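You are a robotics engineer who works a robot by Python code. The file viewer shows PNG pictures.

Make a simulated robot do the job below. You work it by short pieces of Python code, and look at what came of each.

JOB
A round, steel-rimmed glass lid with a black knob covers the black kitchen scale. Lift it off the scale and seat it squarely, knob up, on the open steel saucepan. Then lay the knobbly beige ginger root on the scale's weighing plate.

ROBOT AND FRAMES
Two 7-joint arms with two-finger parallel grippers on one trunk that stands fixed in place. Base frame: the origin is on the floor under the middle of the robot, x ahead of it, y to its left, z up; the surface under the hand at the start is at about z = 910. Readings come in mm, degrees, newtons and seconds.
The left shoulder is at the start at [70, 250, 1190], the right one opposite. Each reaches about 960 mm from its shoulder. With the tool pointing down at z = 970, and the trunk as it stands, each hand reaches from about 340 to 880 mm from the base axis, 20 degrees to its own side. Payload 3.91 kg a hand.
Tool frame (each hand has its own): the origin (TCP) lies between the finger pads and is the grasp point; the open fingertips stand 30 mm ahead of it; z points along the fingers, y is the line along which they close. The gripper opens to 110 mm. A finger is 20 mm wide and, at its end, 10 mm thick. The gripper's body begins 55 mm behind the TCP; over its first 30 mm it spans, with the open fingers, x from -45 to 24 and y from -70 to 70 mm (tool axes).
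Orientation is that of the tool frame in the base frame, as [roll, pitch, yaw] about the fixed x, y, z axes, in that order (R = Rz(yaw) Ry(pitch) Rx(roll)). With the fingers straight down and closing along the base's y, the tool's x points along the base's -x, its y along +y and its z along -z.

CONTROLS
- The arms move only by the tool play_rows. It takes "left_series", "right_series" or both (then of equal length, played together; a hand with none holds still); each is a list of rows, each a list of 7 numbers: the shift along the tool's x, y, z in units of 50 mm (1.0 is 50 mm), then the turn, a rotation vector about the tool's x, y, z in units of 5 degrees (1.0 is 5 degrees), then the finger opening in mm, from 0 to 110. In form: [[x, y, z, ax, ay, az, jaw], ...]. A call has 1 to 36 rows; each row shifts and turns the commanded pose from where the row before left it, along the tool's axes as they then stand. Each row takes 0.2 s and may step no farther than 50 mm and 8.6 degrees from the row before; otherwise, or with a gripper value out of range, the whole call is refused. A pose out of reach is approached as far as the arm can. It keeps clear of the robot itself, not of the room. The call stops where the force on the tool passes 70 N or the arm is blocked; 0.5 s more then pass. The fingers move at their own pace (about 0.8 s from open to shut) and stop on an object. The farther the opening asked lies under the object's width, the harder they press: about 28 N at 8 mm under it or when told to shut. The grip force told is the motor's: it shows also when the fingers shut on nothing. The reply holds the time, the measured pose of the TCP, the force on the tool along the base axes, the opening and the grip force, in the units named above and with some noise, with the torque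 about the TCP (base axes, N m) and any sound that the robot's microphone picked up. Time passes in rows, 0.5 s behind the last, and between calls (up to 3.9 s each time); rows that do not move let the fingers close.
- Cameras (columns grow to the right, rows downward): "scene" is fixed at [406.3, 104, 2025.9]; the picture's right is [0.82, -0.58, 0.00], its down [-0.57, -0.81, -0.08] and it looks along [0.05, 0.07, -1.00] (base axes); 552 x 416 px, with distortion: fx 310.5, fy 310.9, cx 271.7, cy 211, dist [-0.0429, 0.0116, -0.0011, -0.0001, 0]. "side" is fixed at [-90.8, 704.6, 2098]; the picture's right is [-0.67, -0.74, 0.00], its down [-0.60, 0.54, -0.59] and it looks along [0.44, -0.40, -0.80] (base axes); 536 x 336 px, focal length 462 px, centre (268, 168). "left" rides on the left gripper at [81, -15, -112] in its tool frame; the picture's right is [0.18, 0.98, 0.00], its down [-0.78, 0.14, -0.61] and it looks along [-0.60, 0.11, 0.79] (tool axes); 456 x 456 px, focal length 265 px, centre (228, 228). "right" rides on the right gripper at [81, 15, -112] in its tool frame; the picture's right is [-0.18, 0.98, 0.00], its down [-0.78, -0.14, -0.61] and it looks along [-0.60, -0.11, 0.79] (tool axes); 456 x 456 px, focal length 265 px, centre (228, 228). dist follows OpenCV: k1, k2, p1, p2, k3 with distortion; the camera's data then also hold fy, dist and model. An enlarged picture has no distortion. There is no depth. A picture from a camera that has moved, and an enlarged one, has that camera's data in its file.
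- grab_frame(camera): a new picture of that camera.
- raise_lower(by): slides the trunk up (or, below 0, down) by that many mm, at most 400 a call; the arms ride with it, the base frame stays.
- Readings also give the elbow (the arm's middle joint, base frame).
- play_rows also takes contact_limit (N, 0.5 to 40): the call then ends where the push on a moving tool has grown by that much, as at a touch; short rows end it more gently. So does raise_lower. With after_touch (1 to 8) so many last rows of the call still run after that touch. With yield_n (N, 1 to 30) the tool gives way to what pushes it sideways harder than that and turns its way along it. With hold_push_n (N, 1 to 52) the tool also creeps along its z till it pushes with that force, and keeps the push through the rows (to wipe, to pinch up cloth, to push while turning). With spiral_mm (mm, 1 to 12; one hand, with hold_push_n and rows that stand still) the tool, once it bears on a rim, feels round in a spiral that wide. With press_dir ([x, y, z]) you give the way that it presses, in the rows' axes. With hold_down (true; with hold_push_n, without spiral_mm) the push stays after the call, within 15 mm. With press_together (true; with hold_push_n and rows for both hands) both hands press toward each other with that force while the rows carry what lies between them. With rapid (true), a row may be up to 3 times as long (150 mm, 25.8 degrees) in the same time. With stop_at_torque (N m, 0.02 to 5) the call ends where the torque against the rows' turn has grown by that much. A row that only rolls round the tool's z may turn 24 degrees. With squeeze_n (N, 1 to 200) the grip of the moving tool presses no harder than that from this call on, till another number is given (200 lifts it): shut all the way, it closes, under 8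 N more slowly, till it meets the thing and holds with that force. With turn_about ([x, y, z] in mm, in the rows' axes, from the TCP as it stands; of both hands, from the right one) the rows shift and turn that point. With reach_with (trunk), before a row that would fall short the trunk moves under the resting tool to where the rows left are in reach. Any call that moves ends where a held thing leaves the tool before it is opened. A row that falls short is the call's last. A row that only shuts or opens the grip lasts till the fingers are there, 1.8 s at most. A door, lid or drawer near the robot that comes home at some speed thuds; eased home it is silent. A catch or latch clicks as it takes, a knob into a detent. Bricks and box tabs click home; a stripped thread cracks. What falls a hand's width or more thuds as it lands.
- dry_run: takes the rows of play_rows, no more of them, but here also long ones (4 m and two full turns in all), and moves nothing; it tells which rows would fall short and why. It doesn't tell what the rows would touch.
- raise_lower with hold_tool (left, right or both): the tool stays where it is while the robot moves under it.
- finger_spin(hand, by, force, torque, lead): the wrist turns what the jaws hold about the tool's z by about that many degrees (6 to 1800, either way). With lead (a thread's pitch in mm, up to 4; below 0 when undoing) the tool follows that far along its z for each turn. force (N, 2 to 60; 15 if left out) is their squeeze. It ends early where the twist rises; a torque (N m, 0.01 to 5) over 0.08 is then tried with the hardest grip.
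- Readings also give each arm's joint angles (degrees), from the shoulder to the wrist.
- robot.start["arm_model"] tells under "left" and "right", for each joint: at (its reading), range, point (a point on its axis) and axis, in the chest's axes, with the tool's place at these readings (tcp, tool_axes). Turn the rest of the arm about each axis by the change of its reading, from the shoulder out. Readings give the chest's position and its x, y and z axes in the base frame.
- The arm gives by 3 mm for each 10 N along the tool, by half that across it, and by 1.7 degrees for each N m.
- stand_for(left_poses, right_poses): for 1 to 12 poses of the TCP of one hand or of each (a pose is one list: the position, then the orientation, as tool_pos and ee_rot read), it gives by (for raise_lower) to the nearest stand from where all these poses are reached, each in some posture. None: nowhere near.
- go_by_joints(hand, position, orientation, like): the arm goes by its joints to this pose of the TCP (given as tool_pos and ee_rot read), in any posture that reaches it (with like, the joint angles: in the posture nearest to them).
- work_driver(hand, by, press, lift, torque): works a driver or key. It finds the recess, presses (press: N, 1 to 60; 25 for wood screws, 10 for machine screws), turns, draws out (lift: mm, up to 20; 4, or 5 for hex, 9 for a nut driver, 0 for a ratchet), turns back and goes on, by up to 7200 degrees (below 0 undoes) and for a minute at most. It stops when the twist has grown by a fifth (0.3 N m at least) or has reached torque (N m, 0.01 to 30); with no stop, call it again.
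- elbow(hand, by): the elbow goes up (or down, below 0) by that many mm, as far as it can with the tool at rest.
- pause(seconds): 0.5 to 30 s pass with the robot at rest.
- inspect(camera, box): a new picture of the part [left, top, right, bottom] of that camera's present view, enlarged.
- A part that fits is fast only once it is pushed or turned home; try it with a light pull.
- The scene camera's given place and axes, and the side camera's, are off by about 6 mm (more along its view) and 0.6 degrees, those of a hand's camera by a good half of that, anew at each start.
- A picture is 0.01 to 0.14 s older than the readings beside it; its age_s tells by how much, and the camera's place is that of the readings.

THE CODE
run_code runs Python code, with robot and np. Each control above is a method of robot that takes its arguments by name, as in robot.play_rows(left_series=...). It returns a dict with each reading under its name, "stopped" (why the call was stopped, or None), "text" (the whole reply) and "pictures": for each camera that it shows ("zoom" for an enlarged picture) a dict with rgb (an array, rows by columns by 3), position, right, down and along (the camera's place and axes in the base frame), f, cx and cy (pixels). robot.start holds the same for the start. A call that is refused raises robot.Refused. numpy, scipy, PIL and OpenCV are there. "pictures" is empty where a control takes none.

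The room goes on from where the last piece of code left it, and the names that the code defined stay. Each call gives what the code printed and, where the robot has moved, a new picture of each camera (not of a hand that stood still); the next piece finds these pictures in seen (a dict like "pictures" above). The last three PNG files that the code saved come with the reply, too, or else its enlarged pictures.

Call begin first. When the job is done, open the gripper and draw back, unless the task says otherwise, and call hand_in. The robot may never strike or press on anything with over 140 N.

Request:
begin()

```text
The code runs in /workdir/runs/start0.
time_s: 0.0
left_tool_pos: [505.1, 475.6, 1271.4]
left_ee_rot: [-180.0, 0.1, 180.0]
left_contact_force: [-0.4, 0.2, -0.3]
left_wrist_torque: [0.01, 0.0, 0.02]
left_finger_gap: 110.3
left_gripper_force: 0.1
left_joint angles: [-14.3, 125.4, 26.5, 93.5, 124.7, -95.4, 18.1]
left_elbow: [148.7, 570.5, 1418.1]
right_tool_pos: [648.0, -46.5, 1167.5]
right_ee_rot: [-179.9, 0.0, 180.0]
right_contact_force: [-0.3, -0.2, -0.1]
right_wrist_torque: [-0.02, -0.04, -0.01]
right_finger_gap: 109.9
right_gripper_force: 0.1
right_joint angles: [90.6, 14.1, -64.0, 75.9, 83.6, -115.3, 60.5]
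right_elbow: [463.1, -330.9, 1203.3]
trunk travel left (down, up): [-625.0, 315.0]
chest position: [4.1, 1.5, 1189.6]
chest axes: [[1.0, -0.0002, -0.0038], [0.0002, 1.0, -0.0014], [0.0038, 0.0014, 1.0]]
at 0 s; pictures: scene, right, left, side
```

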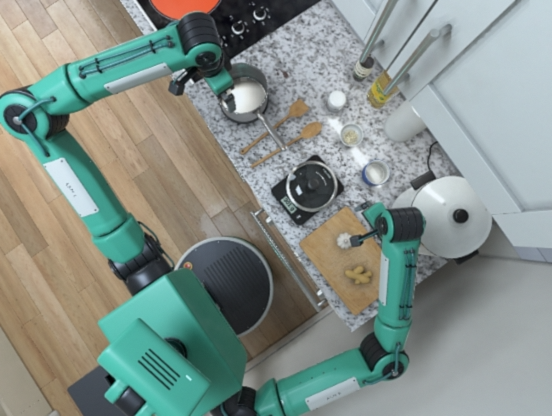

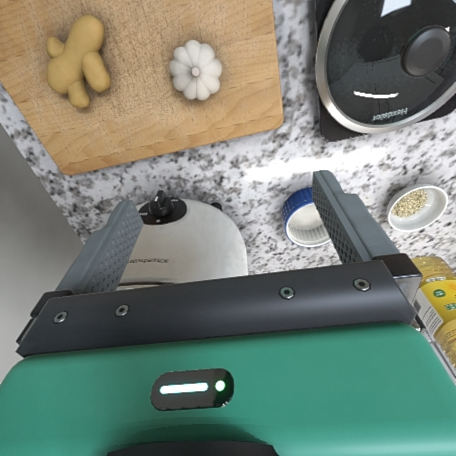

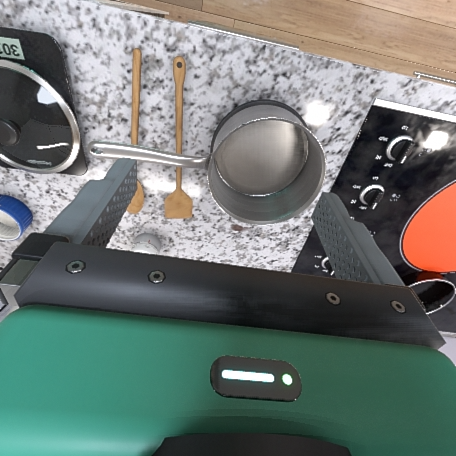

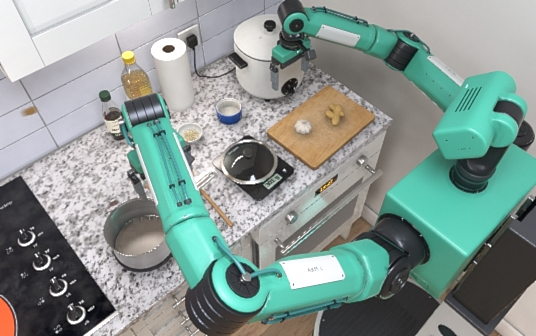

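```python
print(robot.start.keys())
for k,v in robot.start['pictures'].items():
    print(k,{a:(b if a!='rgb' else b.shape) for a,b in v.items()})
print(robot.start['arm_model'])
r=robot.inspect(camera='scene',box=[260,130,370,240])
r=robot.inspect(camera='scene',box=[200,45,310,155])
r=robot.inspect(camera='side',box=[200,110,310,210])
```

```text
dict_keys(['stopped', 'text', 'time_s', 'left_tool_pos', 'left_ee_rot', 'left_contact_force', 'left_wrist_torque', 'left_finger_gap', 'left_gripper_force', 'left_joint angles', 'left_elbow', 'right_tool_pos', 'right_ee_rot', 'right_contact_force', 'right_wrist_torque', 'right_finger_gap', 'right_gripper_force', 'right_joint angles', 'right_elbow', 'trunk travel left (down, up)', 'chest position', 'chest axes', 'pictures', 'arm_model'])
scene {'position': array([ 406.3,  104. , 2025.9]), 'right': array([ 0.8177, -0.5756,  0.    ]), 'down': array([-0.5737, -0.8149, -0.0823]), 'along': array([ 0.0474,  0.0673, -0.9966]), 'f': 310.5, 'cx': 271.7, 'cy': 211.0, 'fy': 310.9, 'dist': array([-0.0429,  0.0116, -0.0011, -0.0001,  0.    ]), 'model': 'radial', 'age_s': 0.089, 'rgb': (416, 552, 3)}
right {'position': array([ 569.3,  -32.2, 1278.8]), 'right': array([ 0.1765,  0.9843, -0.0017]), 'down': array([ 0.7766, -0.1383,  0.6146]), 'along': array([ 0.6047, -0.1098, -0.7889]), 'f': 265.4, 'cx': 228.0, 'cy': 228.0, 'age_s': 0.028, 'rgb': (456, 456, 3)}
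left {'position': array([ 425.4,  460. , 1383.2]), 'right': array([-1.791e-01,  9.838e-01, -3.000e-04]), 'down': array([0.7765, 0.1415, 0.614 ]), 'along': array([ 0.6041,  0.1097, -0.7893]), 'f': 265.4, 'cx': 228.0, 'cy': 228.0, 'age_s': 0.046, 'rgb': (456, 456, 3)}
side {'position': array([ -90.8,  704.6, 2098. ]), 'right': array([-0.6715, -0.741 ,  0.    ]), 'down': array([-0.5958,  0.5399, -0.5945]), 'along': array([ 0.4406, -0.3992, -0.8041]), 'f': 461.6, 'cx': 268.0, 'cy': 168.0, 'age_s': 0.104, 'rgb': (336, 536, 3)}
{'left': {'at': [-14.32, 125.37, 26.53, 93.52, 124.69, -95.4, 18.05], 'range': [[-66.0, 170.0], [-23.0, 147.0], [-147.0, 147.0], [2.0, 144.0], [-164.0, 164.0], [-115.0, 115.0], [-172.0, 172.0]], 'point': [[65.5, 172.7, 0.8], [65.5, 248.3, 0.9], [82.4, 346.1, 68.5], [141.0, 569.0, 228.7], [257.0, 548.4, 251.9], [495.0, 470.8, 277.1], [495.4, 471.0, 222.1]], 'axis': [[0.0, -1.0, -0.0014], [0.9699, 0.0004, -0.2437], [-0.1411, -0.8146, -0.5626], [0.2554, 0.5191, -0.8157], [-0.946, 0.3083, -0.1], [-0.3095, -0.9509, -0.0043], [-0.007, -0.0022, 1.0]], 'slides': [False, False, False, False, False, False, False], 'tcp': [496.4, 471.3, 87.1], 'tool_axes': [[-1.0, -0.0005, -0.007], [-0.0005, 1.0, 0.0022], [0.007, 0.0022, -1.0]]}, 'right': {'at': [90.55, 14.06, -64.01, 75.92, 83.61, -115.34, 60.49], 'range': [[-66.0, 170.0], [-23.0, 147.0], [-147.0, 147.0], [2.0, 144.0], [-164.0, 164.0], [-115.0, 115.0], [-172.0, 172.0]], 'point': [[65.5, -176.1, 0.3], [65.5, -251.7, 0.2], [181.9, -280.9, 1.7], [457.7, -331.5, 14.1], [527.8, -247.4, 63.4], [639.0, -49.6, 172.1], [639.4, -49.5, 117.1]], 'axis': [[0.0, -1.0, -0.0014], [0.0134, 0.0014, -0.9999], [0.9699, -0.243, 0.0127], [-0.1185, -0.4263, 0.8968], [0.4421, 0.786, 0.4321], [0.8704, -0.4923, 0.0052], [0.0068, 0.0015, -1.0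]], 'slides': [False, False, False, False, False, False, False], 'tcp': [640.3, -49.3, -17.9], 'tool_axes': [[-1.0, -0.0003, -0.0068], [-0.0003, 1.0, 0.0015], [0.0068, 0.0015, -1.0]]}}
at 0 s; pictures: 002_zoom.png, 003_zoom.png, 004_zoom.png
```

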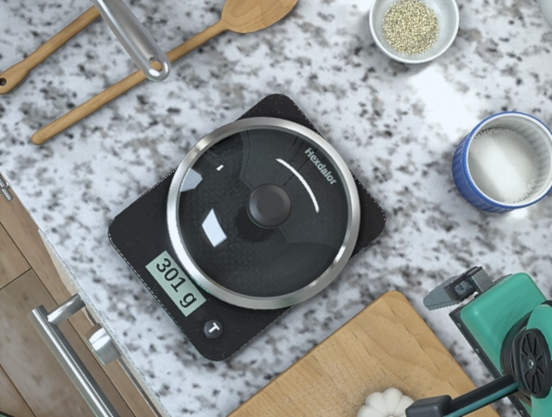

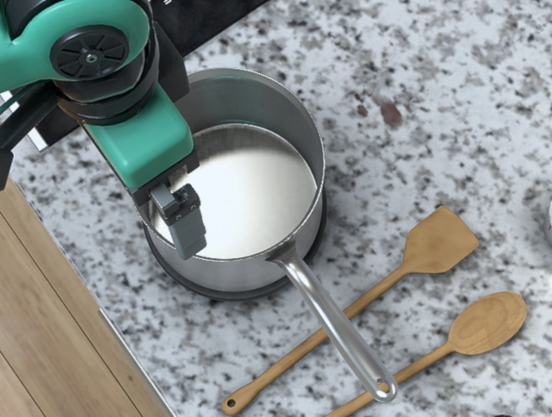

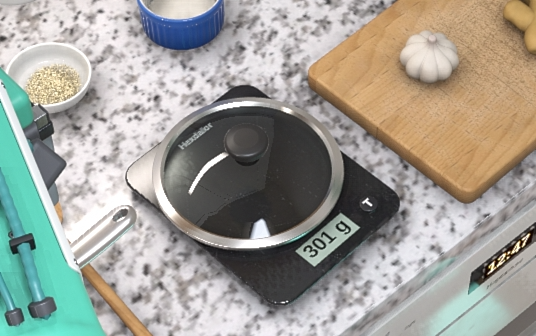

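```python
import cv2
from scipy.spatial.transform import Rotation as Rot
from PIL import Image
def ray(p,u,v):
    fy=p.get('fy',p['f'])
    if 'dist' in p and p['dist'] is not None:
        K=np.array([[p['f'],0,p['cx']],[0,fy,p['cy']],[0,0,1.]])
        x,y=cv2.undistortPoints(np.array([[[u,v]]],float),K,np.array(p['dist'],float))[0,0]
    else:
        x,y=(u-p['cx'])/p['f'],(v-p['cy'])/fy
    d=np.array(p['along'])+x*np.array(p['right'])+y*np.array(p['down'])
    return np.array(p['position'],float),d/np.linalg.norm(d)
def onz(p,u,v,z):
    o,d=ray(p,u,v); return o+d*(z-o[2])/d[2]
def proj(p,X):
    X=np.atleast_2d(X)-np.array(p['position'])
    c=np.stack([X@np.array(p['right']),X@np.array(p['down']),X@np.array(p['along'])],1)
    fy=p.get('fy',p['f'])
    K=np.array([[p['f'],0,p['cx']],[0,fy,p['cy']],[0,0,1.]])
    dist=np.array(p['dist'],float) if p.get('dist') is not None else np.zeros(5)
    return cv2.projectPoints(c.reshape(-1,1,3),np.zeros(3),np.zeros(3),K,dist)[0][:,0]
def tri(obs):
    A=np.zeros((3,3));b=np.zeros(3);rs=[]
    for p,u,v in obs:
        o,d=ray(p,u,v);M=np.eye(3)-np.outer(d,d);A+=M;b+=M@o;rs.append((o,M))
    X=np.linalg.solve(A,b)
    return X,[round(float(np.linalg.norm(M@(X-o))),1) for o,M in rs]
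np.set_printoptions(precision=1,suppress=True)
S=robot.start['pictures']
zs=robot.inspect(camera='scene',box=[260,130,370,240])['pictures']['zoom']
zd=robot.inspect(camera='side',box=[200,110,310,210])['pictures']['zoom']
print({a:(b if a!='rgb' else b.shape) for a,b in zs.items()})
print('knob',tri([(zs,268,205),(zd,245,139),(S['right'],431,50)]))
print('knob',tri([(zs,268,205),(zd,245,139)]))
print('T',tri([(zs,213,329),(zd,368,205)]))
zl=robot.inspect(camera='left',box=[190,80,350,240])['pictures']['zoom']
zr=robot.inspect(camera='right',box=[296,0,456,160])['pictures']['zoom']
zp=robot.inspect(camera='side',box=[85,185,215,285])['pictures']['zoom']
```

```text
{'position': array([ 406.3,  104. , 2025.9]), 'right': array([ 0.8, -0.6,  0. ]), 'down': array([-0.6, -0.8, -0.1]), 'along': array([ 0. ,  0.1, -1. ]), 'f': 1171.8, 'cx': 111.3, 'cy': 307.0, 'age_s': 0.089, 'rgb': (417, 552, 3)}
knob (array([621.6, 157.6, 974.4]), [12.2, 11.2, 4.5])
knob (array([614.2, 161.9, 989.4]), [10.5, 10.5])
T (array([515.5,  99.4, 928.6]), [11.4, 11.4])
at 0 s; pictures: 007_zoom.png, 008_zoom.png, 009_zoom.png
```

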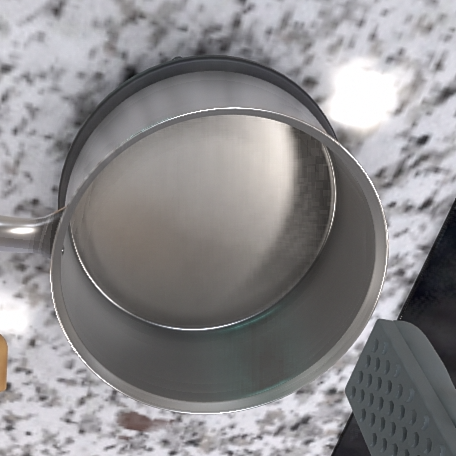

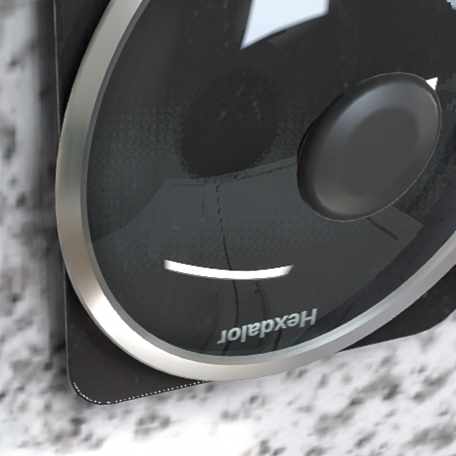

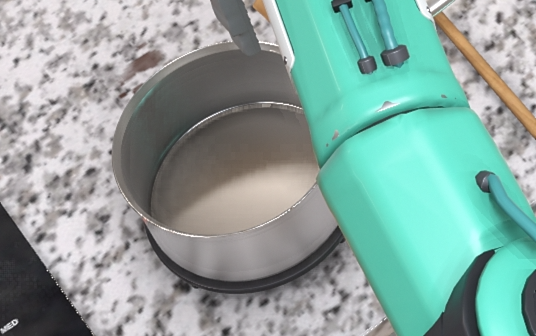

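```python
from scipy.optimize import least_squares
def Rof(e): return Rot.from_euler('xyz',e,degrees=True).as_matrix()
def eof(R): return Rot.from_matrix(R).as_euler('xyz',degrees=True)
def down(yaw=0,tilt=0):
    return Rot.from_euler('z',yaw,degrees=True).as_matrix()@Rot.from_euler('y',tilt,degrees=True).as_matrix()@np.diag([-1.,1,-1])
last=dict(robot.start)
JAW={'left':110,'right':110}
def upd(r):
    for k,v in r.items():
        if k!='pictures': last[k]=v
    return r
def pose(h): return np.array(last[h+'_tool_pos'],float),Rof(last[h+'_ee_rot'])
def mkrows(p0,R0,p1,R1,jaw,step=25,astep=5):
    rv=Rot.from_matrix(R0.T@R1).as_rotvec()
    n=int(max(1,np.ceil(np.linalg.norm(p1-p0)/step),np.ceil(np.degrees(np.linalg.norm(rv))/astep)))
    rows=[];R=R0.copy();dp=(p1-p0)/n
    for i in range(n):
        rows.append([*(R.T@dp/50),*(np.degrees(rv/n)/5),jaw])
        R=R@Rot.from_rotvec(rv/n).as_matrix()
    return [[float(x) for x in r] for r in rows]
def show(r,h):
    print(h,'pos',np.array(r[h+'_tool_pos']),'rot',np.array(r[h+'_ee_rot']),'F',np.array(r[h+'_contact_force']),'T',r[h+'_wrist_torque'],'gap',r[h+'_finger_gap'],'grip',r[h+'_gripper_force'],'stopped',r['stopped'])
    for l in r['text'].split('\n'):
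        if 'sound' in l.lower() or 'short' in l.lower() or 'heard' in l.lower(): print('   ',l)
def move(h,p1,R1=None,jaw=None,step=25,astep=5,dry=False,still=0,**kw):
    p0,R0=pose(h)
    if R1 is None: R1=R0
    if jaw is None: jaw=JAW[h]
    rows=mkrows(p0,R0,np.array(p1,float),R1,jaw,step,astep)+[[0,0,0,0,0,0,jaw]]*still
    if dry:
        print(robot.dry_run(**{h+'_series':rows})['text']);return
    JAW[h]=jaw
    r=upd(robot.play_rows(**{h+'_series':rows},**kw));show(r,h);return r
pts=[(230,108),(330,140),(386,240),(340,360),(210,413),(90,370),(51,280),(100,165)]
for z in (1000,1020,1040,1060):
    P=np.array([onz(zl,u,v,z) for u,v in pts])
    s=least_squares(lambda x:np.hypot(P[:,0]-x[0],P[:,1]-x[1])-x[2],[560,490,80])
    print(z,s.x,s.fun)
print('ginger',onz(S['right'],78,62,945),onz(S['scene'],358,275,945),onz(S['side'],335,113,945))
print('handle end',tri([(S['left'],96,151),(S['scene'],284,148),(S['side'],225,173)]))
move('left',[560,330,1230],down(0),dry=True)
move('left',[600,170,1150],down(0),dry=True)
```

```text
1000 [610.1 555.6  93.1] [ 0.6 -0.5 -0.5  1.2 -1.   0.3  0.1 -0.3]
1020 [600.5 550.6  88.3] [ 0.6 -0.5 -0.5  1.1 -0.9  0.3  0.1 -0.2]
1040 [590.9 545.6  83.4] [ 0.6 -0.4 -0.5  1.1 -0.9  0.3  0.1 -0.2]
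1060 [581.2 540.6  78.5] [ 0.5 -0.4 -0.4  1.  -0.8  0.3  0.1 -0.2]
ginger [ 574.8 -197.2  945. ] [ 573.8 -175.8  945. ] [ 560.4 -193.4  945. ]
handle end (array([ 585.8,  300.7, 1038.3]), [11.3, 22.5, 33.1])
every row is in reach
every row is in reach
at 0 s; pictures: scene, side
```

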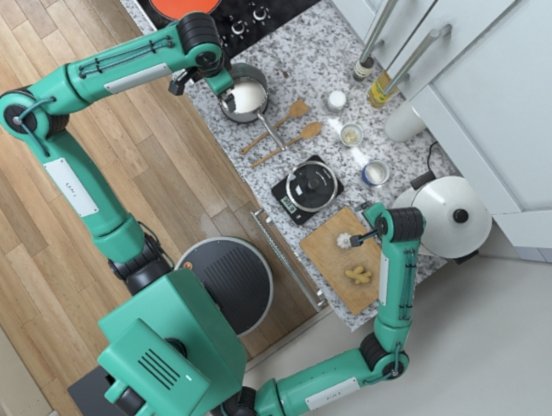

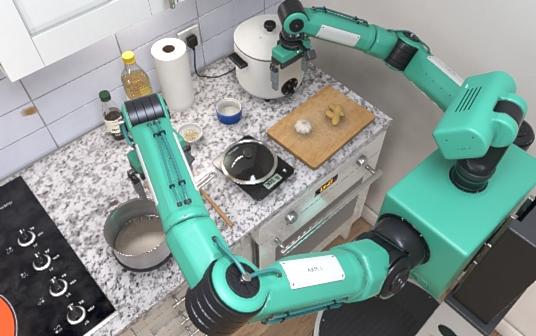

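```python
V={'left':[S['left']],'right':[S['right']]}
def snap(h):
    p=robot.grab_frame(camera=h)['pictures'][h];V[h].append(p);return p
def zoom(c,box): return robot.inspect(camera=c,box=[int(round(b)) for b in box])['pictures']['zoom']
def zoom_at(h,X,rad_mm,p=None):
    if p is None: p=snap(h)
    th=np.linspace(0,2*np.pi,24)
    uv=proj(p,np.array(X)+rad_mm*np.stack([np.cos(th),np.sin(th),0*th],1))
    c=(uv.min(0)+uv.max(0))/2;s=min(max((uv.max(0)-uv.min(0)).max()/2,38),227)
    c=np.clip(c,s,np.array(p['rgb'].shape[1::-1])-s)
    return zoom(h,[c[0]-s,c[1]-s,c[0]+s,c[1]+s])
move('right',[560,-170,1150],down(0))
PAN=[zl]
move('left',[560,545,1200],down(0),still=1)
PAN.append(zoom_at('left',[590,545,1040],100))
move('left',[540,600,1220],down(-35),still=1)
PAN.append(zoom_at('left',[590,545,1040],100))
move('left',[560,470,1220],down(40),still=1)
PAN.append(zoom_at('left',[590,545,1040],100))
```

```text
right pos [ 581.1 -135.8 1153.7] rot [-179.9   -0.1  179.9] F [0.4 0.4 0.7] T [0.03, 0.01, 0.0] gap 109.9 grip 0.1 stopped stopped in row 7 (right hand): the arm was blocked (forearm on something outside); the commanded pose is now the measured one
left pos [ 557.1  543.7 1201.2] rot [-179.9    0.   180. ] F [-0.6 -0.8  0.2] T [0.01, 0.01, -0.02] gap 110.3 grip 0.1 stopped None
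left pos [ 541.5  601.7 1221.3] rot [179.9   0.  145.1] F [ 0.6  0.2 -0.5] T [-0.04, 0.01, 0.05] gap 110.3 grip 0.1 stopped None
left pos [ 560.4  468.6 1218.6] rot [ 179.9   -0.2 -139.8] F [ 0.2 -0.6  0.8] T [0.03, -0.04, -0.01] gap 110.3 grip 0.1 stopped None
at 10 s; pictures: scene, right, left, side, 016_zoom.png, 019_zoom.png, 022_zoom.png
```

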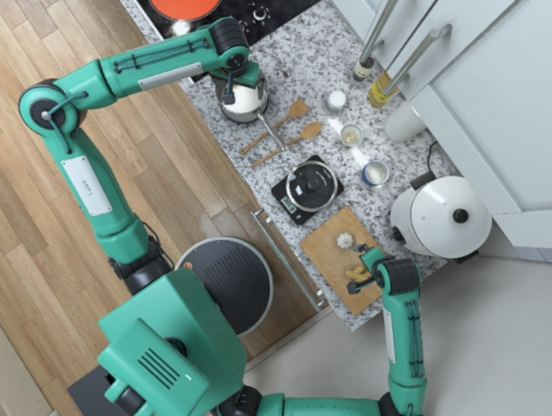

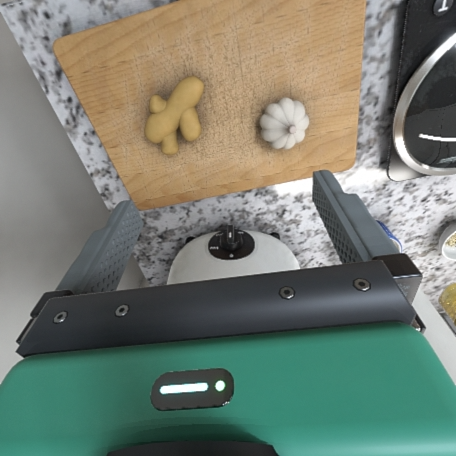

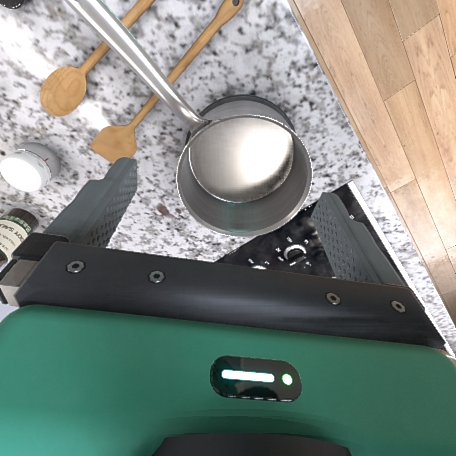

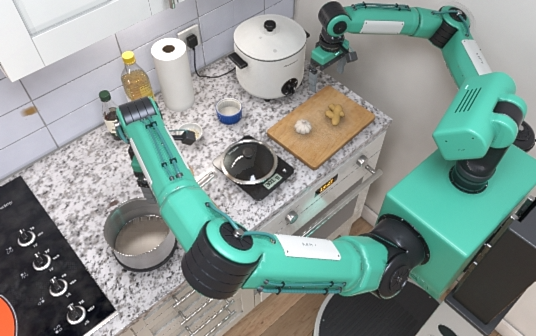

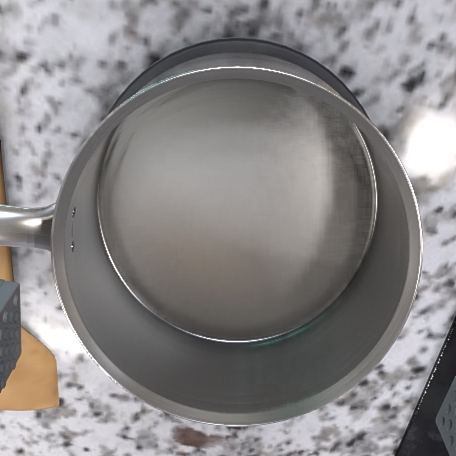

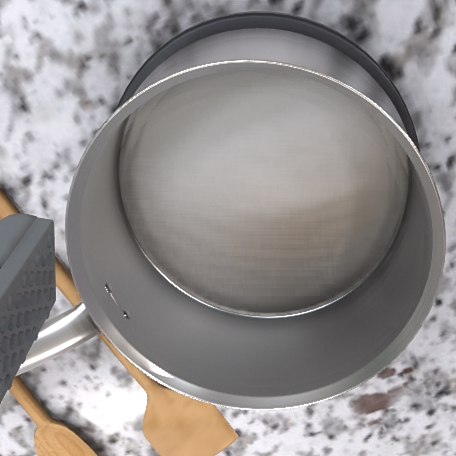

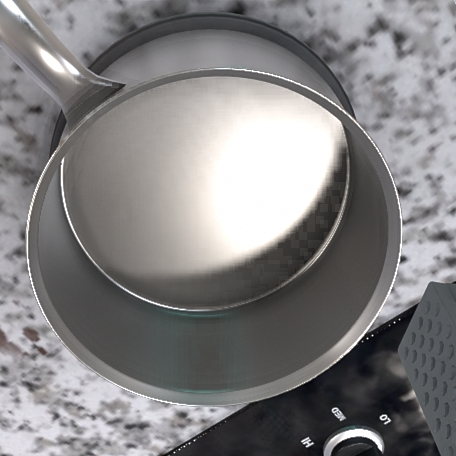

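```python
print(last['right_elbow'],last['right_joint angles'],last['chest position'],last['left_elbow'])
r=move('right',[610,-95,1165],down(0),step=15)
print(r['text'])
```

```text
[405.8, -455.7, 1255.1] [100.2, 33.5, -80.6, 96.7, 100.4, -103.8, 65.1] [4.2, 2.8, 1187.9] [194.3, 541.3, 1434.8]
right pos [ 607.8  -97.4 1168.5] rot [179.7   0.  179.9] F [ 0.3 -0.3  0.2] T [0.01, 0.04, -0.02] gap 109.9 grip 0.2 stopped None
time_s: 11.6
left_tool_pos: [560.6, 468.4, 1218.9]
left_ee_rot: [179.8, -0.1, -140.0]
left_contact_force: [-0.8, -0.9, -0.2]
left_wrist_torque: [-0.03, -0.01, 0.0]
left_finger_gap: 110.3
left_gripper_force: 0.0
left_joint angles: [-22.7, 132.1, 22.2, 89.1, 128.5, -84.8, 54.1]
left_elbow: [194.6, 545.0, 1435.1]
right_tool_pos: [607.8, -97.4, 1168.5]
right_ee_rot: [179.7, 0.0, 179.9]
right_contact_force: [0.3, -0.3, 0.2]
right_wrist_torque: [0.01, 0.04, -0.02]
right_finger_gap: 109.9
right_gripper_force: 0.2
right_joint angles: [103.9, 26.9, -84.0, 88.5, 102.2, -102.0, 63.6]
right_elbow: [426.2, -412.3, 1277.6]
right joints allow a turn about the tool's z of: [110.0, -230.0]
the right forearm leant on something, up to 7 N
trunk travel left (down, up): [-623.0, 317.0]
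chest position: [4.6, 2.0, 1187.3]
chest axes: [[1.0, 0.0001, -0.0038], [-0.0001, 1.0, -0.001], [0.0038, 0.001, 1.0]]
stops so far: 1
at 12 s; pictures: scene, right, side
```

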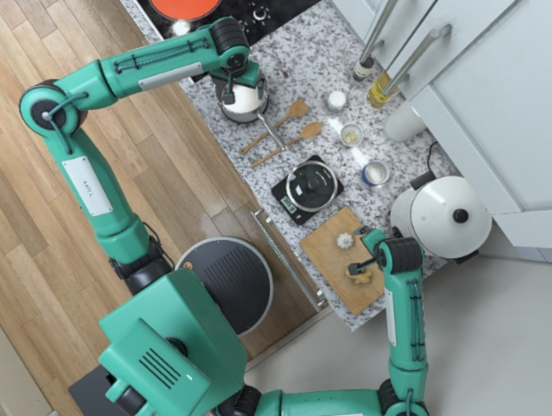

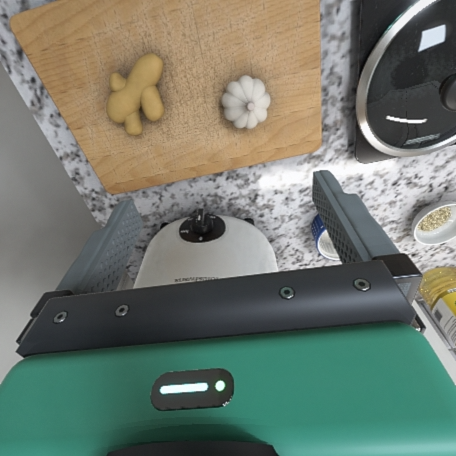

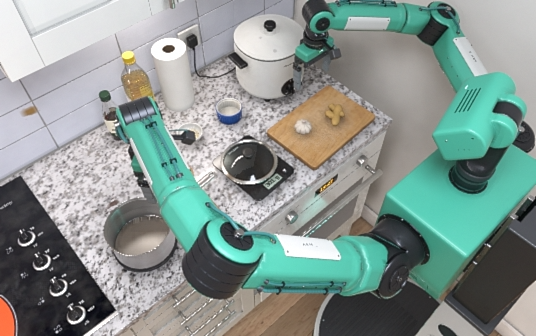

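```python
def show(r,h):
    print(h,'pos',np.array(r[h+'_tool_pos']),'rot',np.array(r[h+'_ee_rot']),'F',np.array(r[h+'_contact_force']),'T',r[h+'_wrist_torque'],'gap',r[h+'_finger_gap'],'grip',r[h+'_gripper_force'],'elbow',r[h+'_elbow'],'stopped',r['stopped'])
    for l in r['text'].split('\n'):
        if not l.startswith(('left_','right_','time_s','trunk travel','chest','stops so far')) and 'joints allow' not in l: print('   ',l)
PP=[pts,
 [(238,67),(330,92),(400,165),(423,255),(385,360),(310,412),(235,426),(130,393),(70,320),(52,245),(68,170),(140,92)],
 [(250,60),(350,85),(420,155),(446,240),(410,345),(340,394),(265,409),(170,388),(85,305),(66,225),(88,145),(160,80)],
 [(220,68),(310,95),(375,150),(402,235),(370,330),(290,391),(205,406),(110,378),(50,315),(26,230),(45,165),(150,78)]]
def circ_res(x,views,PPs):
    out=[]
    for p,pp in zip(views,PPs):
        P=np.array([onz(p,u,v,x[2]) for u,v in pp])
        out+=list(np.hypot(P[:,0]-x[0],P[:,1]-x[1])-x[3])
    return np.array(out)
s=least_squares(circ_res,[590,545,1040,83],args=(PAN,PP));print(s.x,s.fun)
def overlay(views,circles,fn,scale=1):
    ims=[]
    for p in views:
        im=cv2.resize(np.ascontiguousarray(p['rgb']).astype(np.uint8),None,fx=scale,fy=scale,interpolation=cv2.INTER_CUBIC)
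        for c in circles:
            th=np.linspace(0,2*np.pi,72)
            uv=proj(p,np.array(c[:3])+c[3]*np.stack([np.cos(th),np.sin(th),0*th],1))
            for u,v in uv:
                if abs(u)<3000 and abs(v)<3000: cv2.circle(im,(int(round((u+.5)*scale-.5)),int(round((v+.5)*scale-.5))),1,(255,0,0),-1)
        ims.append(im)
    while len(ims)%2 and len(ims)>1: ims.append(np.zeros_like(ims[0]))
    im=ims[0] if len(ims)==1 else np.vstack([np.hstack(ims[i:i+2]) for i in range(0,len(ims),2)])
    Image.fromarray(im).save(fn)
overlay(PAN,[s.x],'pan.png')
panc=s.x.copy()
for p,pp in zip(PAN,PP):
    s1=least_squares(lambda x:circ_res([x[0],x[1],panc[2],x[2]],[p],[pp]),[590,545,83]);print(s1.x)
```

```text
[ 600.5  550.9 1018.5   88.9] [-0.4 -1.4 -1.   1.2 -0.4  0.5 -0.2 -1.   1.   0.7 -0.2  0.4  1.3 -0.7
 -1.1 -0.8 -1.3  0.   1.   1.4 -0.8  0.  -0.4  0.7  2.1  0.9  0.6  0.8
 -0.  -0.5 -0.4 -0.7  0.8 -1.6 -0.9  0.   1.1  0.8 -0.6 -2.2 -2.8  0.7
  1.5  1.8]
[601.2 551.   88.6]
[599.6 551.   89. ]
[601.5 551.   89.2]
[599.9 550.6  88.8]
at 12 s; pictures: pan.png
```

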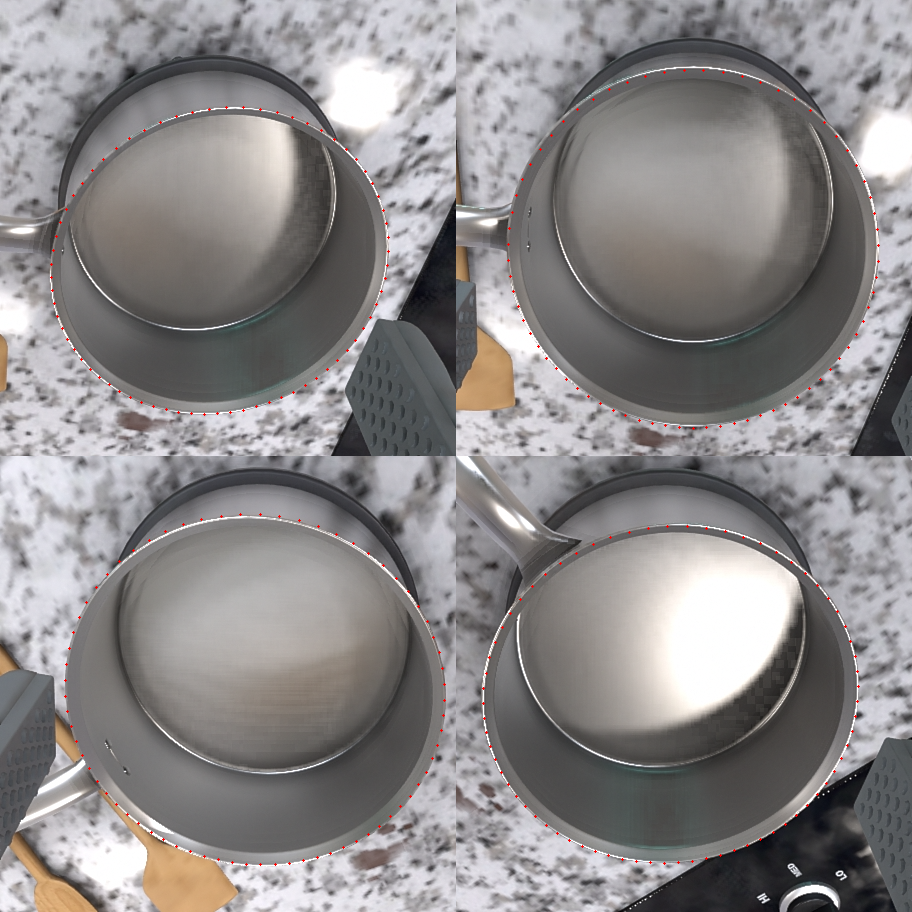

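```python
LID=[]
move('left',[540,330,1200],down(0),still=0)
move('left',[530,240,1130],down(-20),still=1)
LID.append(zoom_at('left',[622,160,950],110))
move('left',[580,160,1130],down(0),still=1)
LID.append(zoom_at('left',[622,160,950],110))
```

```text
left pos [ 540.1  330.4 1201.1] rot [-179.9    0.2  179.9] F [-1.   0.8  0.3] T [0.02, -0.02, -0.03] gap 110.3 grip 0.1 elbow [225.2, 528.3, 1432.0] stopped None
left pos [ 529.1  238.9 1129.6] rot [179.8  -0.3 159.8] F [-0.3  0.4  0.2] T [0.0, -0.02, 0.06] gap 110.3 grip 0.0 elbow [279.9, 501.6, 1419.0] stopped None
left pos [ 578.8  162.  1133.4] rot [-179.9    0.2 -179.5] F [-0.1 -0.1  0.6] T [-0.01, -0.05, 0.02] gap 110.3 grip 0.1 elbow [354.2, 452.6, 1385.9] stopped None
at 18 s; pictures: scene, left, side, 029_zoom.png, 032_zoom.png
```

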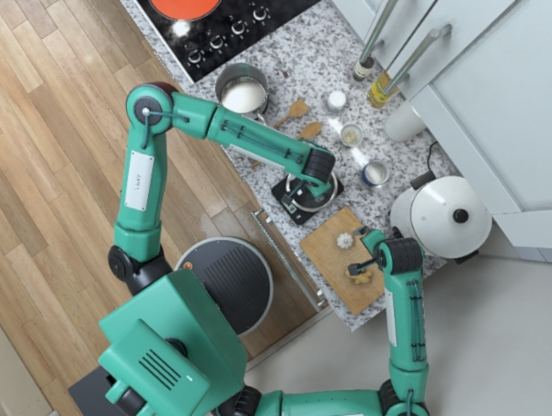

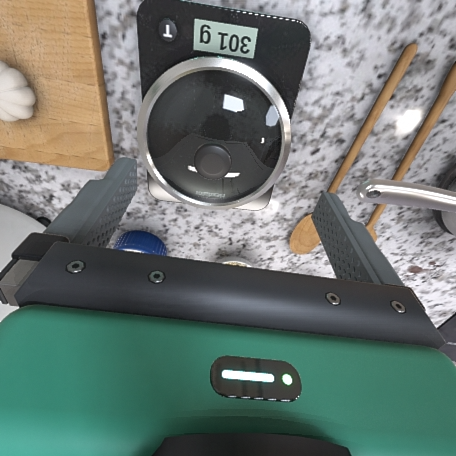

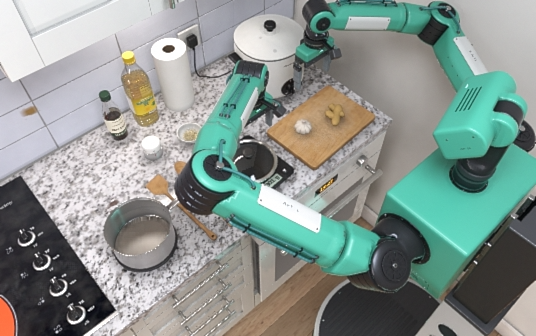

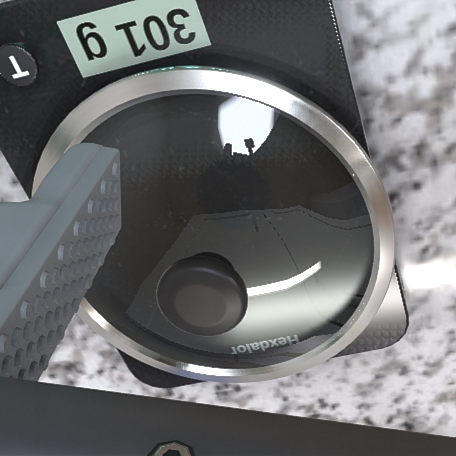

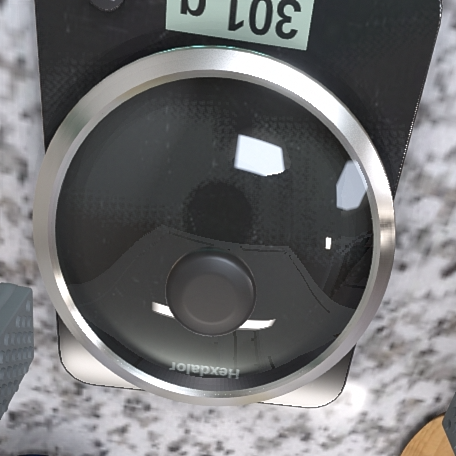

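```python
LP=[[(205,67),(300,92),(365,150),(396,240),(370,315),(310,362),(225,382),(140,364),(85,322),(35,185),(60,130),(125,83)],
 [(212,46),(310,73),(370,135),(396,230),(370,320),(305,382),(218,405),(125,380),(60,315),(33,225),(55,140),(120,73)]]
s=least_squares(circ_res,[620,160,950,88],args=(LID,LP));print(s.x,s.fun)
print(tri([(LID[0],201,301),(LID[1],211,299),(S['right'],431,50)]))
move('left',[500,160,1060],down(0,-25),still=1)
LID.append(zoom_at('left',[622,160,960],105))
zk=zoom_at('left',[622,160,975],45)
```

```text
[616.7 152.1 940.2  89. ] [ 0.6  2.   1.4  0.5 -1.9 -3.2  0.3  3.   0.3 -0.7 -1.2 -1.3 -0.2  0.8
  0.6  0.2 -0.5 -0.7  0.4  1.2  0.5  0.3 -1.  -1.3]
(array([622.1, 151. , 978.8]), [2.2, 1.5, 1.8])
left pos [ 500.4  158.6 1057.7] rot [-179.7   25.  -179.9] F [-0.6  0.3 -1. ] T [0.03, 0.05, 0.0] gap 110.3 grip 0.1 elbow [327.4, 483.6, 1387.0] stopped None
at 19 s; pictures: scene, left, side, 036_zoom.png, 038_zoom.png
```

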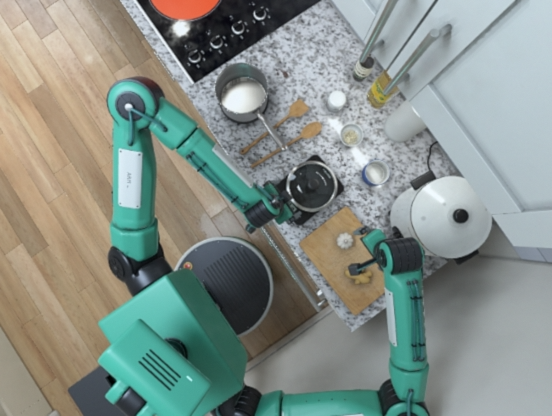

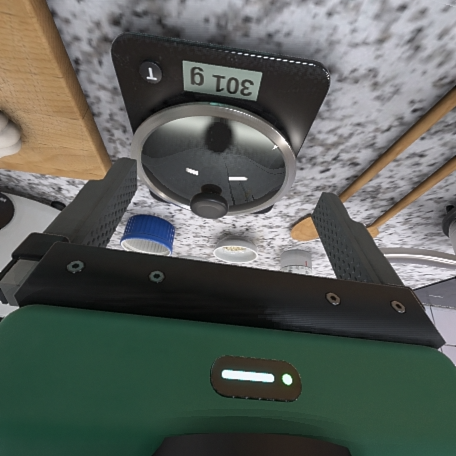

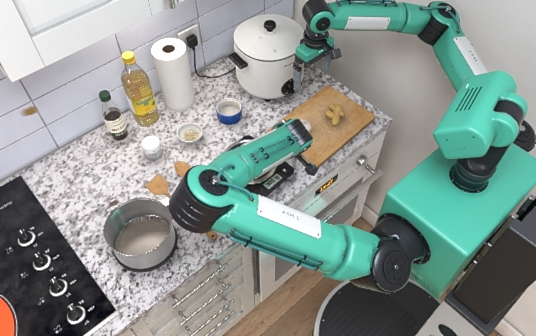

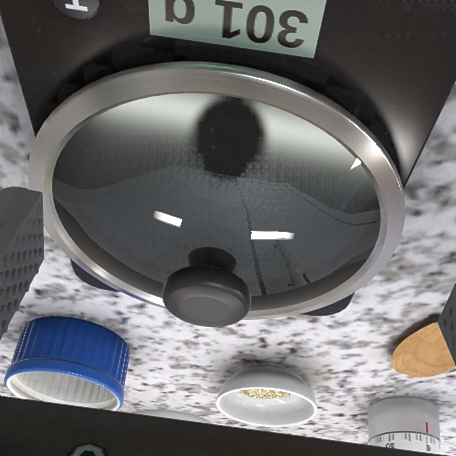

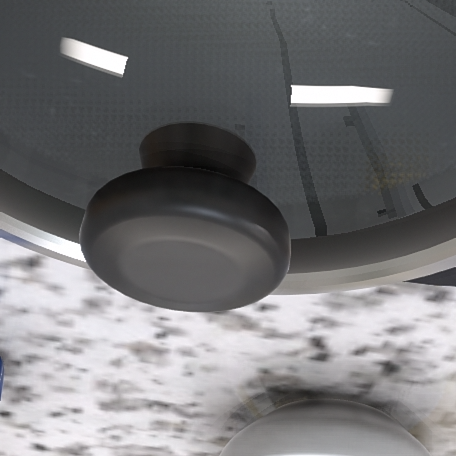

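```python
LP.append([(200,62),(300,80),(370,130),(404,200),(380,270),(320,308),(265,319),(120,298),(60,250),(28,165),(50,110),(115,73)])
s=least_squares(circ_res,[620,160,950,88],args=(LID,LP));print(s.x,s.fun)
lidc=s.x.copy()
kt,e=tri([(LID[0],201,304),(LID[1],211,302),(zk,184,268)]);print('knob top',kt,e)
def on_axis(p,u,v,c):
    o,d=ray(p,u,v); t=np.dot(np.array(c[:2])-o[:2],d[:2])/np.dot(d[:2],d[:2]); return o+t*d
a=on_axis(zk,80,238,kt);b=on_axis(zk,291,250,kt);print(a,b,np.linalg.norm(a-b))
a=on_axis(zk,139,152,kt);b=on_axis(zk,256,163,kt);print('stem base',a,b,np.linalg.norm(a-b))
overlay(LID+[zk],[lidc,[*kt,12],[kt[0],kt[1],kt[2]-7,20],[kt[0],kt[1],kt[2]-25,12]],'lid.png')
```

```text
[617.4 151.4 938.2  90.1] [-0.2  1.2  0.7 -0.  -2.2 -3.4  0.2  2.9 -0.1 -1.4 -2.  -2.2 -0.9  0.4
  0.6  0.4 -0.3 -0.7  0.1  0.5 -0.6 -0.9 -2.1 -2.3  1.8  3.4  1.4 -0.4
 -0.9 -0.1 -0.2  5.6 -0.2 -0.9  1.3  1.4]
knob top [619.6 151.8 983.8] [1.2, 1.3, 0.4]
[618.5 131.3 980.9] [617.2 172.1 977. ] 41.00117145713351
stem base [619.4 139.9 958.3] [618.6 163.5 956.9] 23.674766030119265
at 19 s; pictures: lid.png
```

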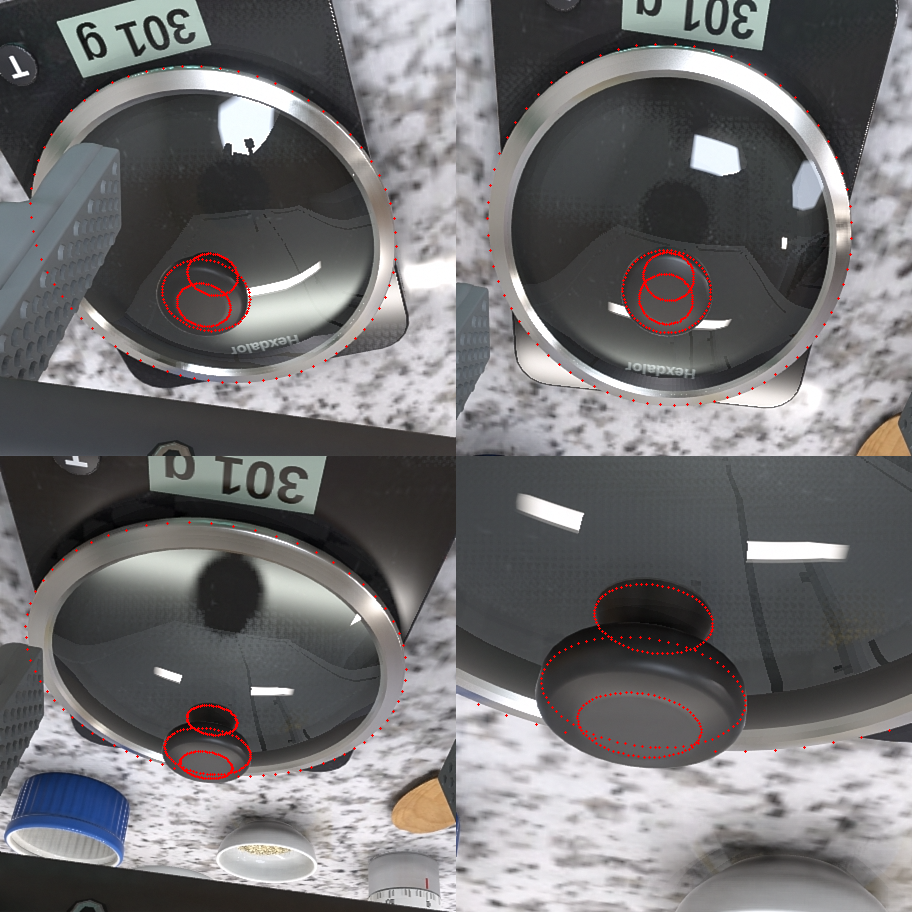

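```python
move('left',[560,155,1090],down(0,-10))
move('left',[619,151.5,1050],down(0),jaw=70,still=2)
move('left',[619,151.5,1025],down(0),jaw=70,step=10,still=2)
p=snap('left')
z=zoom_at('left',[619,151.5,975],60,p)
overlay([z],[[619,151.5,977,20.5],[619,151.5,984,12]],'k.png',2)
```

```text
left pos [ 562.1  154.5 1089.2] rot [-179.8   10.  -180. ] F [-0.5  0.8  0.5] T [0.02, 0.02, -0.02] gap 110.3 grip 0.0 elbow [343.8, 467.1, 1380.8] stopped None
left pos [ 603.2  155.8 1060.6] rot [-180.     2.2  179.9] F [ 0.7 -0.2  0.2] T [-0.01, 0.01, 0.02] gap 70.1 grip 0.0 elbow [384.0, 454.8, 1321.4] stopped None
    left hand out of reach, approached as far as the arm can: row 3 (row 3: joint 1, 2 at its end (1 is at the shoulder); short by 17.0 mm and 2.0 degrees)
left pos [ 604.1  156.5 1056. ] rot [-180.     2.2  179.9] F [ 0.6  0.3 -0.6] T [-0.03, 0.05, 0.01] gap 70.1 grip 0.1 elbow [388.8, 457.1, 1319.3] stopped None
    left hand out of reach, approached as far as the arm can: row 1 (row 1: joint 1, 2 at its end (1 is at the shoulder); short by 6.0 mm and 0.0 degrees)
at 23 s; pictures: scene, left, side, k.png
```

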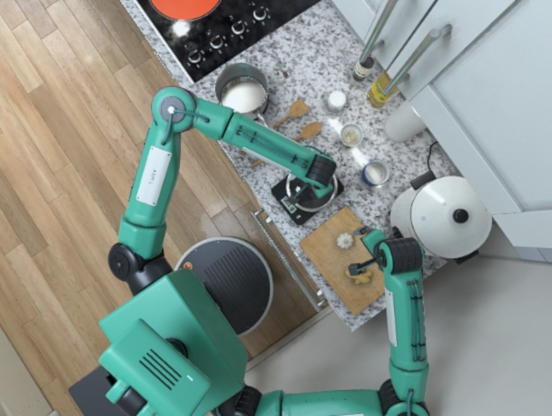

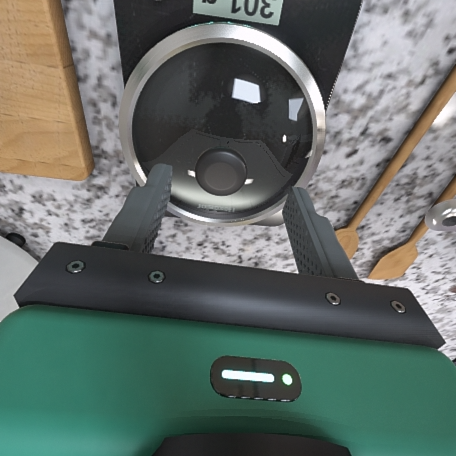

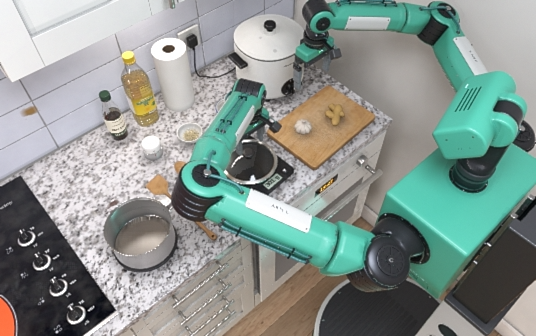

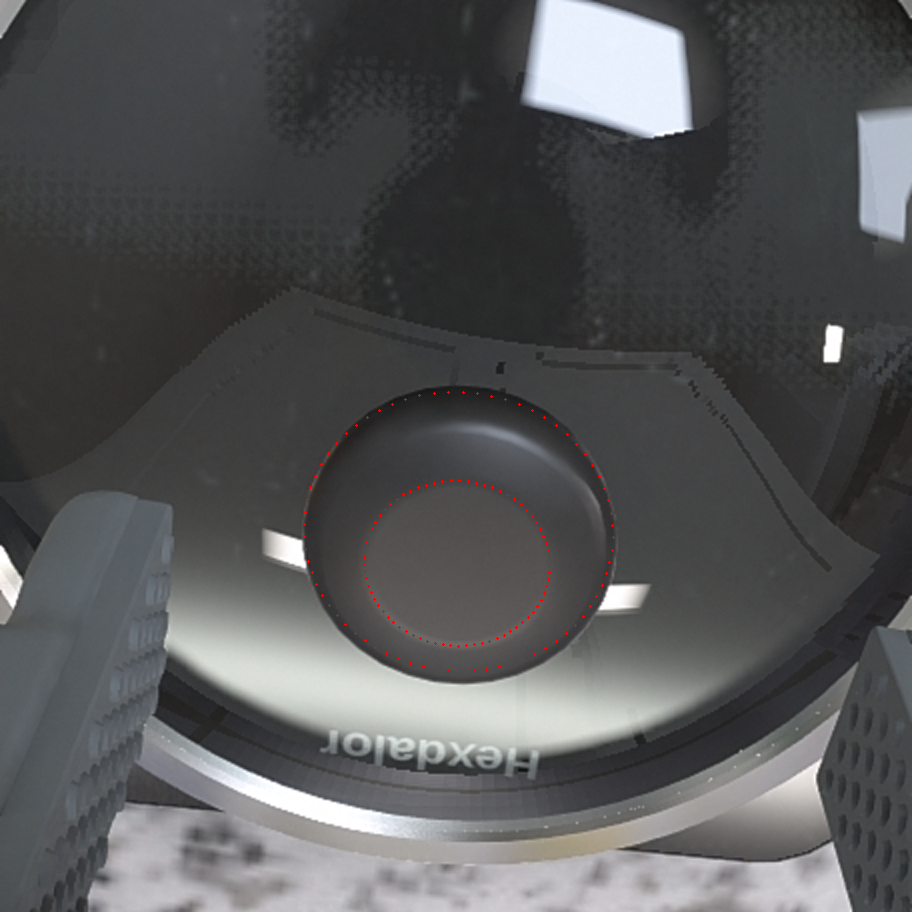

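```python
print(last['left_joint angles'],last['right_joint angles'],last['chest position'])
move('left',[619,151.5,992],down(0),dry=True)
print(robot.stand_for(left_poses=[[619,151.5,992,180,0,180],[619,151.5,1170,180,0,180],[600,551,1170,180,0,180],[600,551,1070,180,0,180]])['text'])
AM=robot.start['arm_model']
def fk(h,q,chest=None):
    m=AM[h];R=np.eye(3);t=np.zeros(3);pts=[]
    for i in range(7):
        a=np.array(m['axis'][i],float);a/=np.linalg.norm(a);p=np.array(m['point'][i],float)
        pts.append(R@p+t)
        Ri=Rot.from_rotvec(a*np.radians(q[i]-m['at'][i])).as_matrix()
        t=R@(p-Ri@p)+t;R=R@Ri
    C=np.array(last['chest axes']).T;c=np.array(last['chest position']) if chest is None else np.array(chest)
    return C@(R@np.array(m['tcp'])+t)+c, C@R@np.array(m['tool_axes']).T, np.array(pts)@C.T+c
for h in ('left','right'):
    P,R,pts_=fk(h,last[h+'_joint angles']);print(P,eof(R),last[h+'_tool_pos'],pts_[3],last[h+'_elbow'])
def ik_all(h,p,R,chest=None,n=60,seed=0):
    rng=np.random.default_rng(seed);lo,hi=np.array(AM[h]['range']).T;out=[]
    def f(q):
        P,Rq,_=fk(h,q,chest);return np.r_[P-p,200*Rot.from_matrix(R.T@Rq).as_rotvec()]
    for i in range(n):
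        s=least_squares(f,rng.uniform(lo+5,hi-5),bounds=(lo,hi),max_nfev=60)
        if s.cost<0.5: out.append((s.x,fk(h,s.x,chest)[2][3],np.minimum(s.x-lo,hi-s.x).min()))
    return sorted(out,key=lambda o:o[1][2])
for q,e,m in ik_all('left',np.array([619,151.5,992]),down(0),n=30): print(q,e,round(m))
```

```text
[-66.1, 146.3, 66.3, 98.7, 106.2, -76.5, 59.3] [103.8, 26.9, -84.1, 88.7, 102.1, -101.9, 63.7] [4.3, 1.4, 1187.8]
left hand would fall short: row 1, 2, 3 (row 1: joint 1, 2 at its end (1 is at the shoulder); short by 18.0 mm and 1.0 degrees; another posture of the arm reaches the last pose; with reach_with the robot looks for a place from which the rows are in reach)
by: 100.0
[ 598.8  155.4 1057.9] [180.    2.5 179.9] [604.1, 156.5, 1056.0] [ 386.7  456.3 1320. ] [388.8, 457.1, 1319.3]
[ 602.4  -97.9 1169.4] [ 179.7    0.3 -180. ] [607.9, -97.2, 1167.2] [ 424.5 -413.7 1276.6] [425.3, -413.3, 1278.9]
[  63.    26.1  -51.4   93.3   65.  -115.    53.2] [ 401.6  412.1 1033.4] 0
[  64.3   26.9  -53.4   93.2   66.6 -113.6   53.8] [ 402.8  416.9 1041.4] 1
[  64.9   27.4  -54.3   93.3   67.4 -112.9   54.2] [ 403.   419.7 1044.9] 2
[  65.8   28.   -55.8   93.3   68.5 -111.9   54.7] [ 403.7  423.  1050.6] 3
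[  71.7   30.9  -64.7   93.4 -105.3  105.9 -123.2] [ 406.9  440.  1085.5] 9
[  73.5   31.6  -67.4   93.3   76.4 -104.1   57.2] [ 407.9  443.7 1096.1] 11
[  82.    33.7  -79.5   93.3  -96.4   96.3 -121.4] [ 410.6  455.5 1143.8] 19
[  92.2   34.2  -93.9   93.3  -88.3   87.1 -121. ] [ 411.7  458.1 1200.1] 28
[ 93.4  34.1 -95.6  93.4  92.6 -86.   59. ] [ 411.6  457.8 1206.5] 29
[ 111.7   28.7 -122.2   93.3  109.   -68.6   55.6] [ 407.4  427.1 1310.8] 25
[ 126.    15.5 -147.    93.3  -47.2   51.3 -136.3] [ 394.   346.3 1402.8] 0
at 23 s; pictures: scene, side
```

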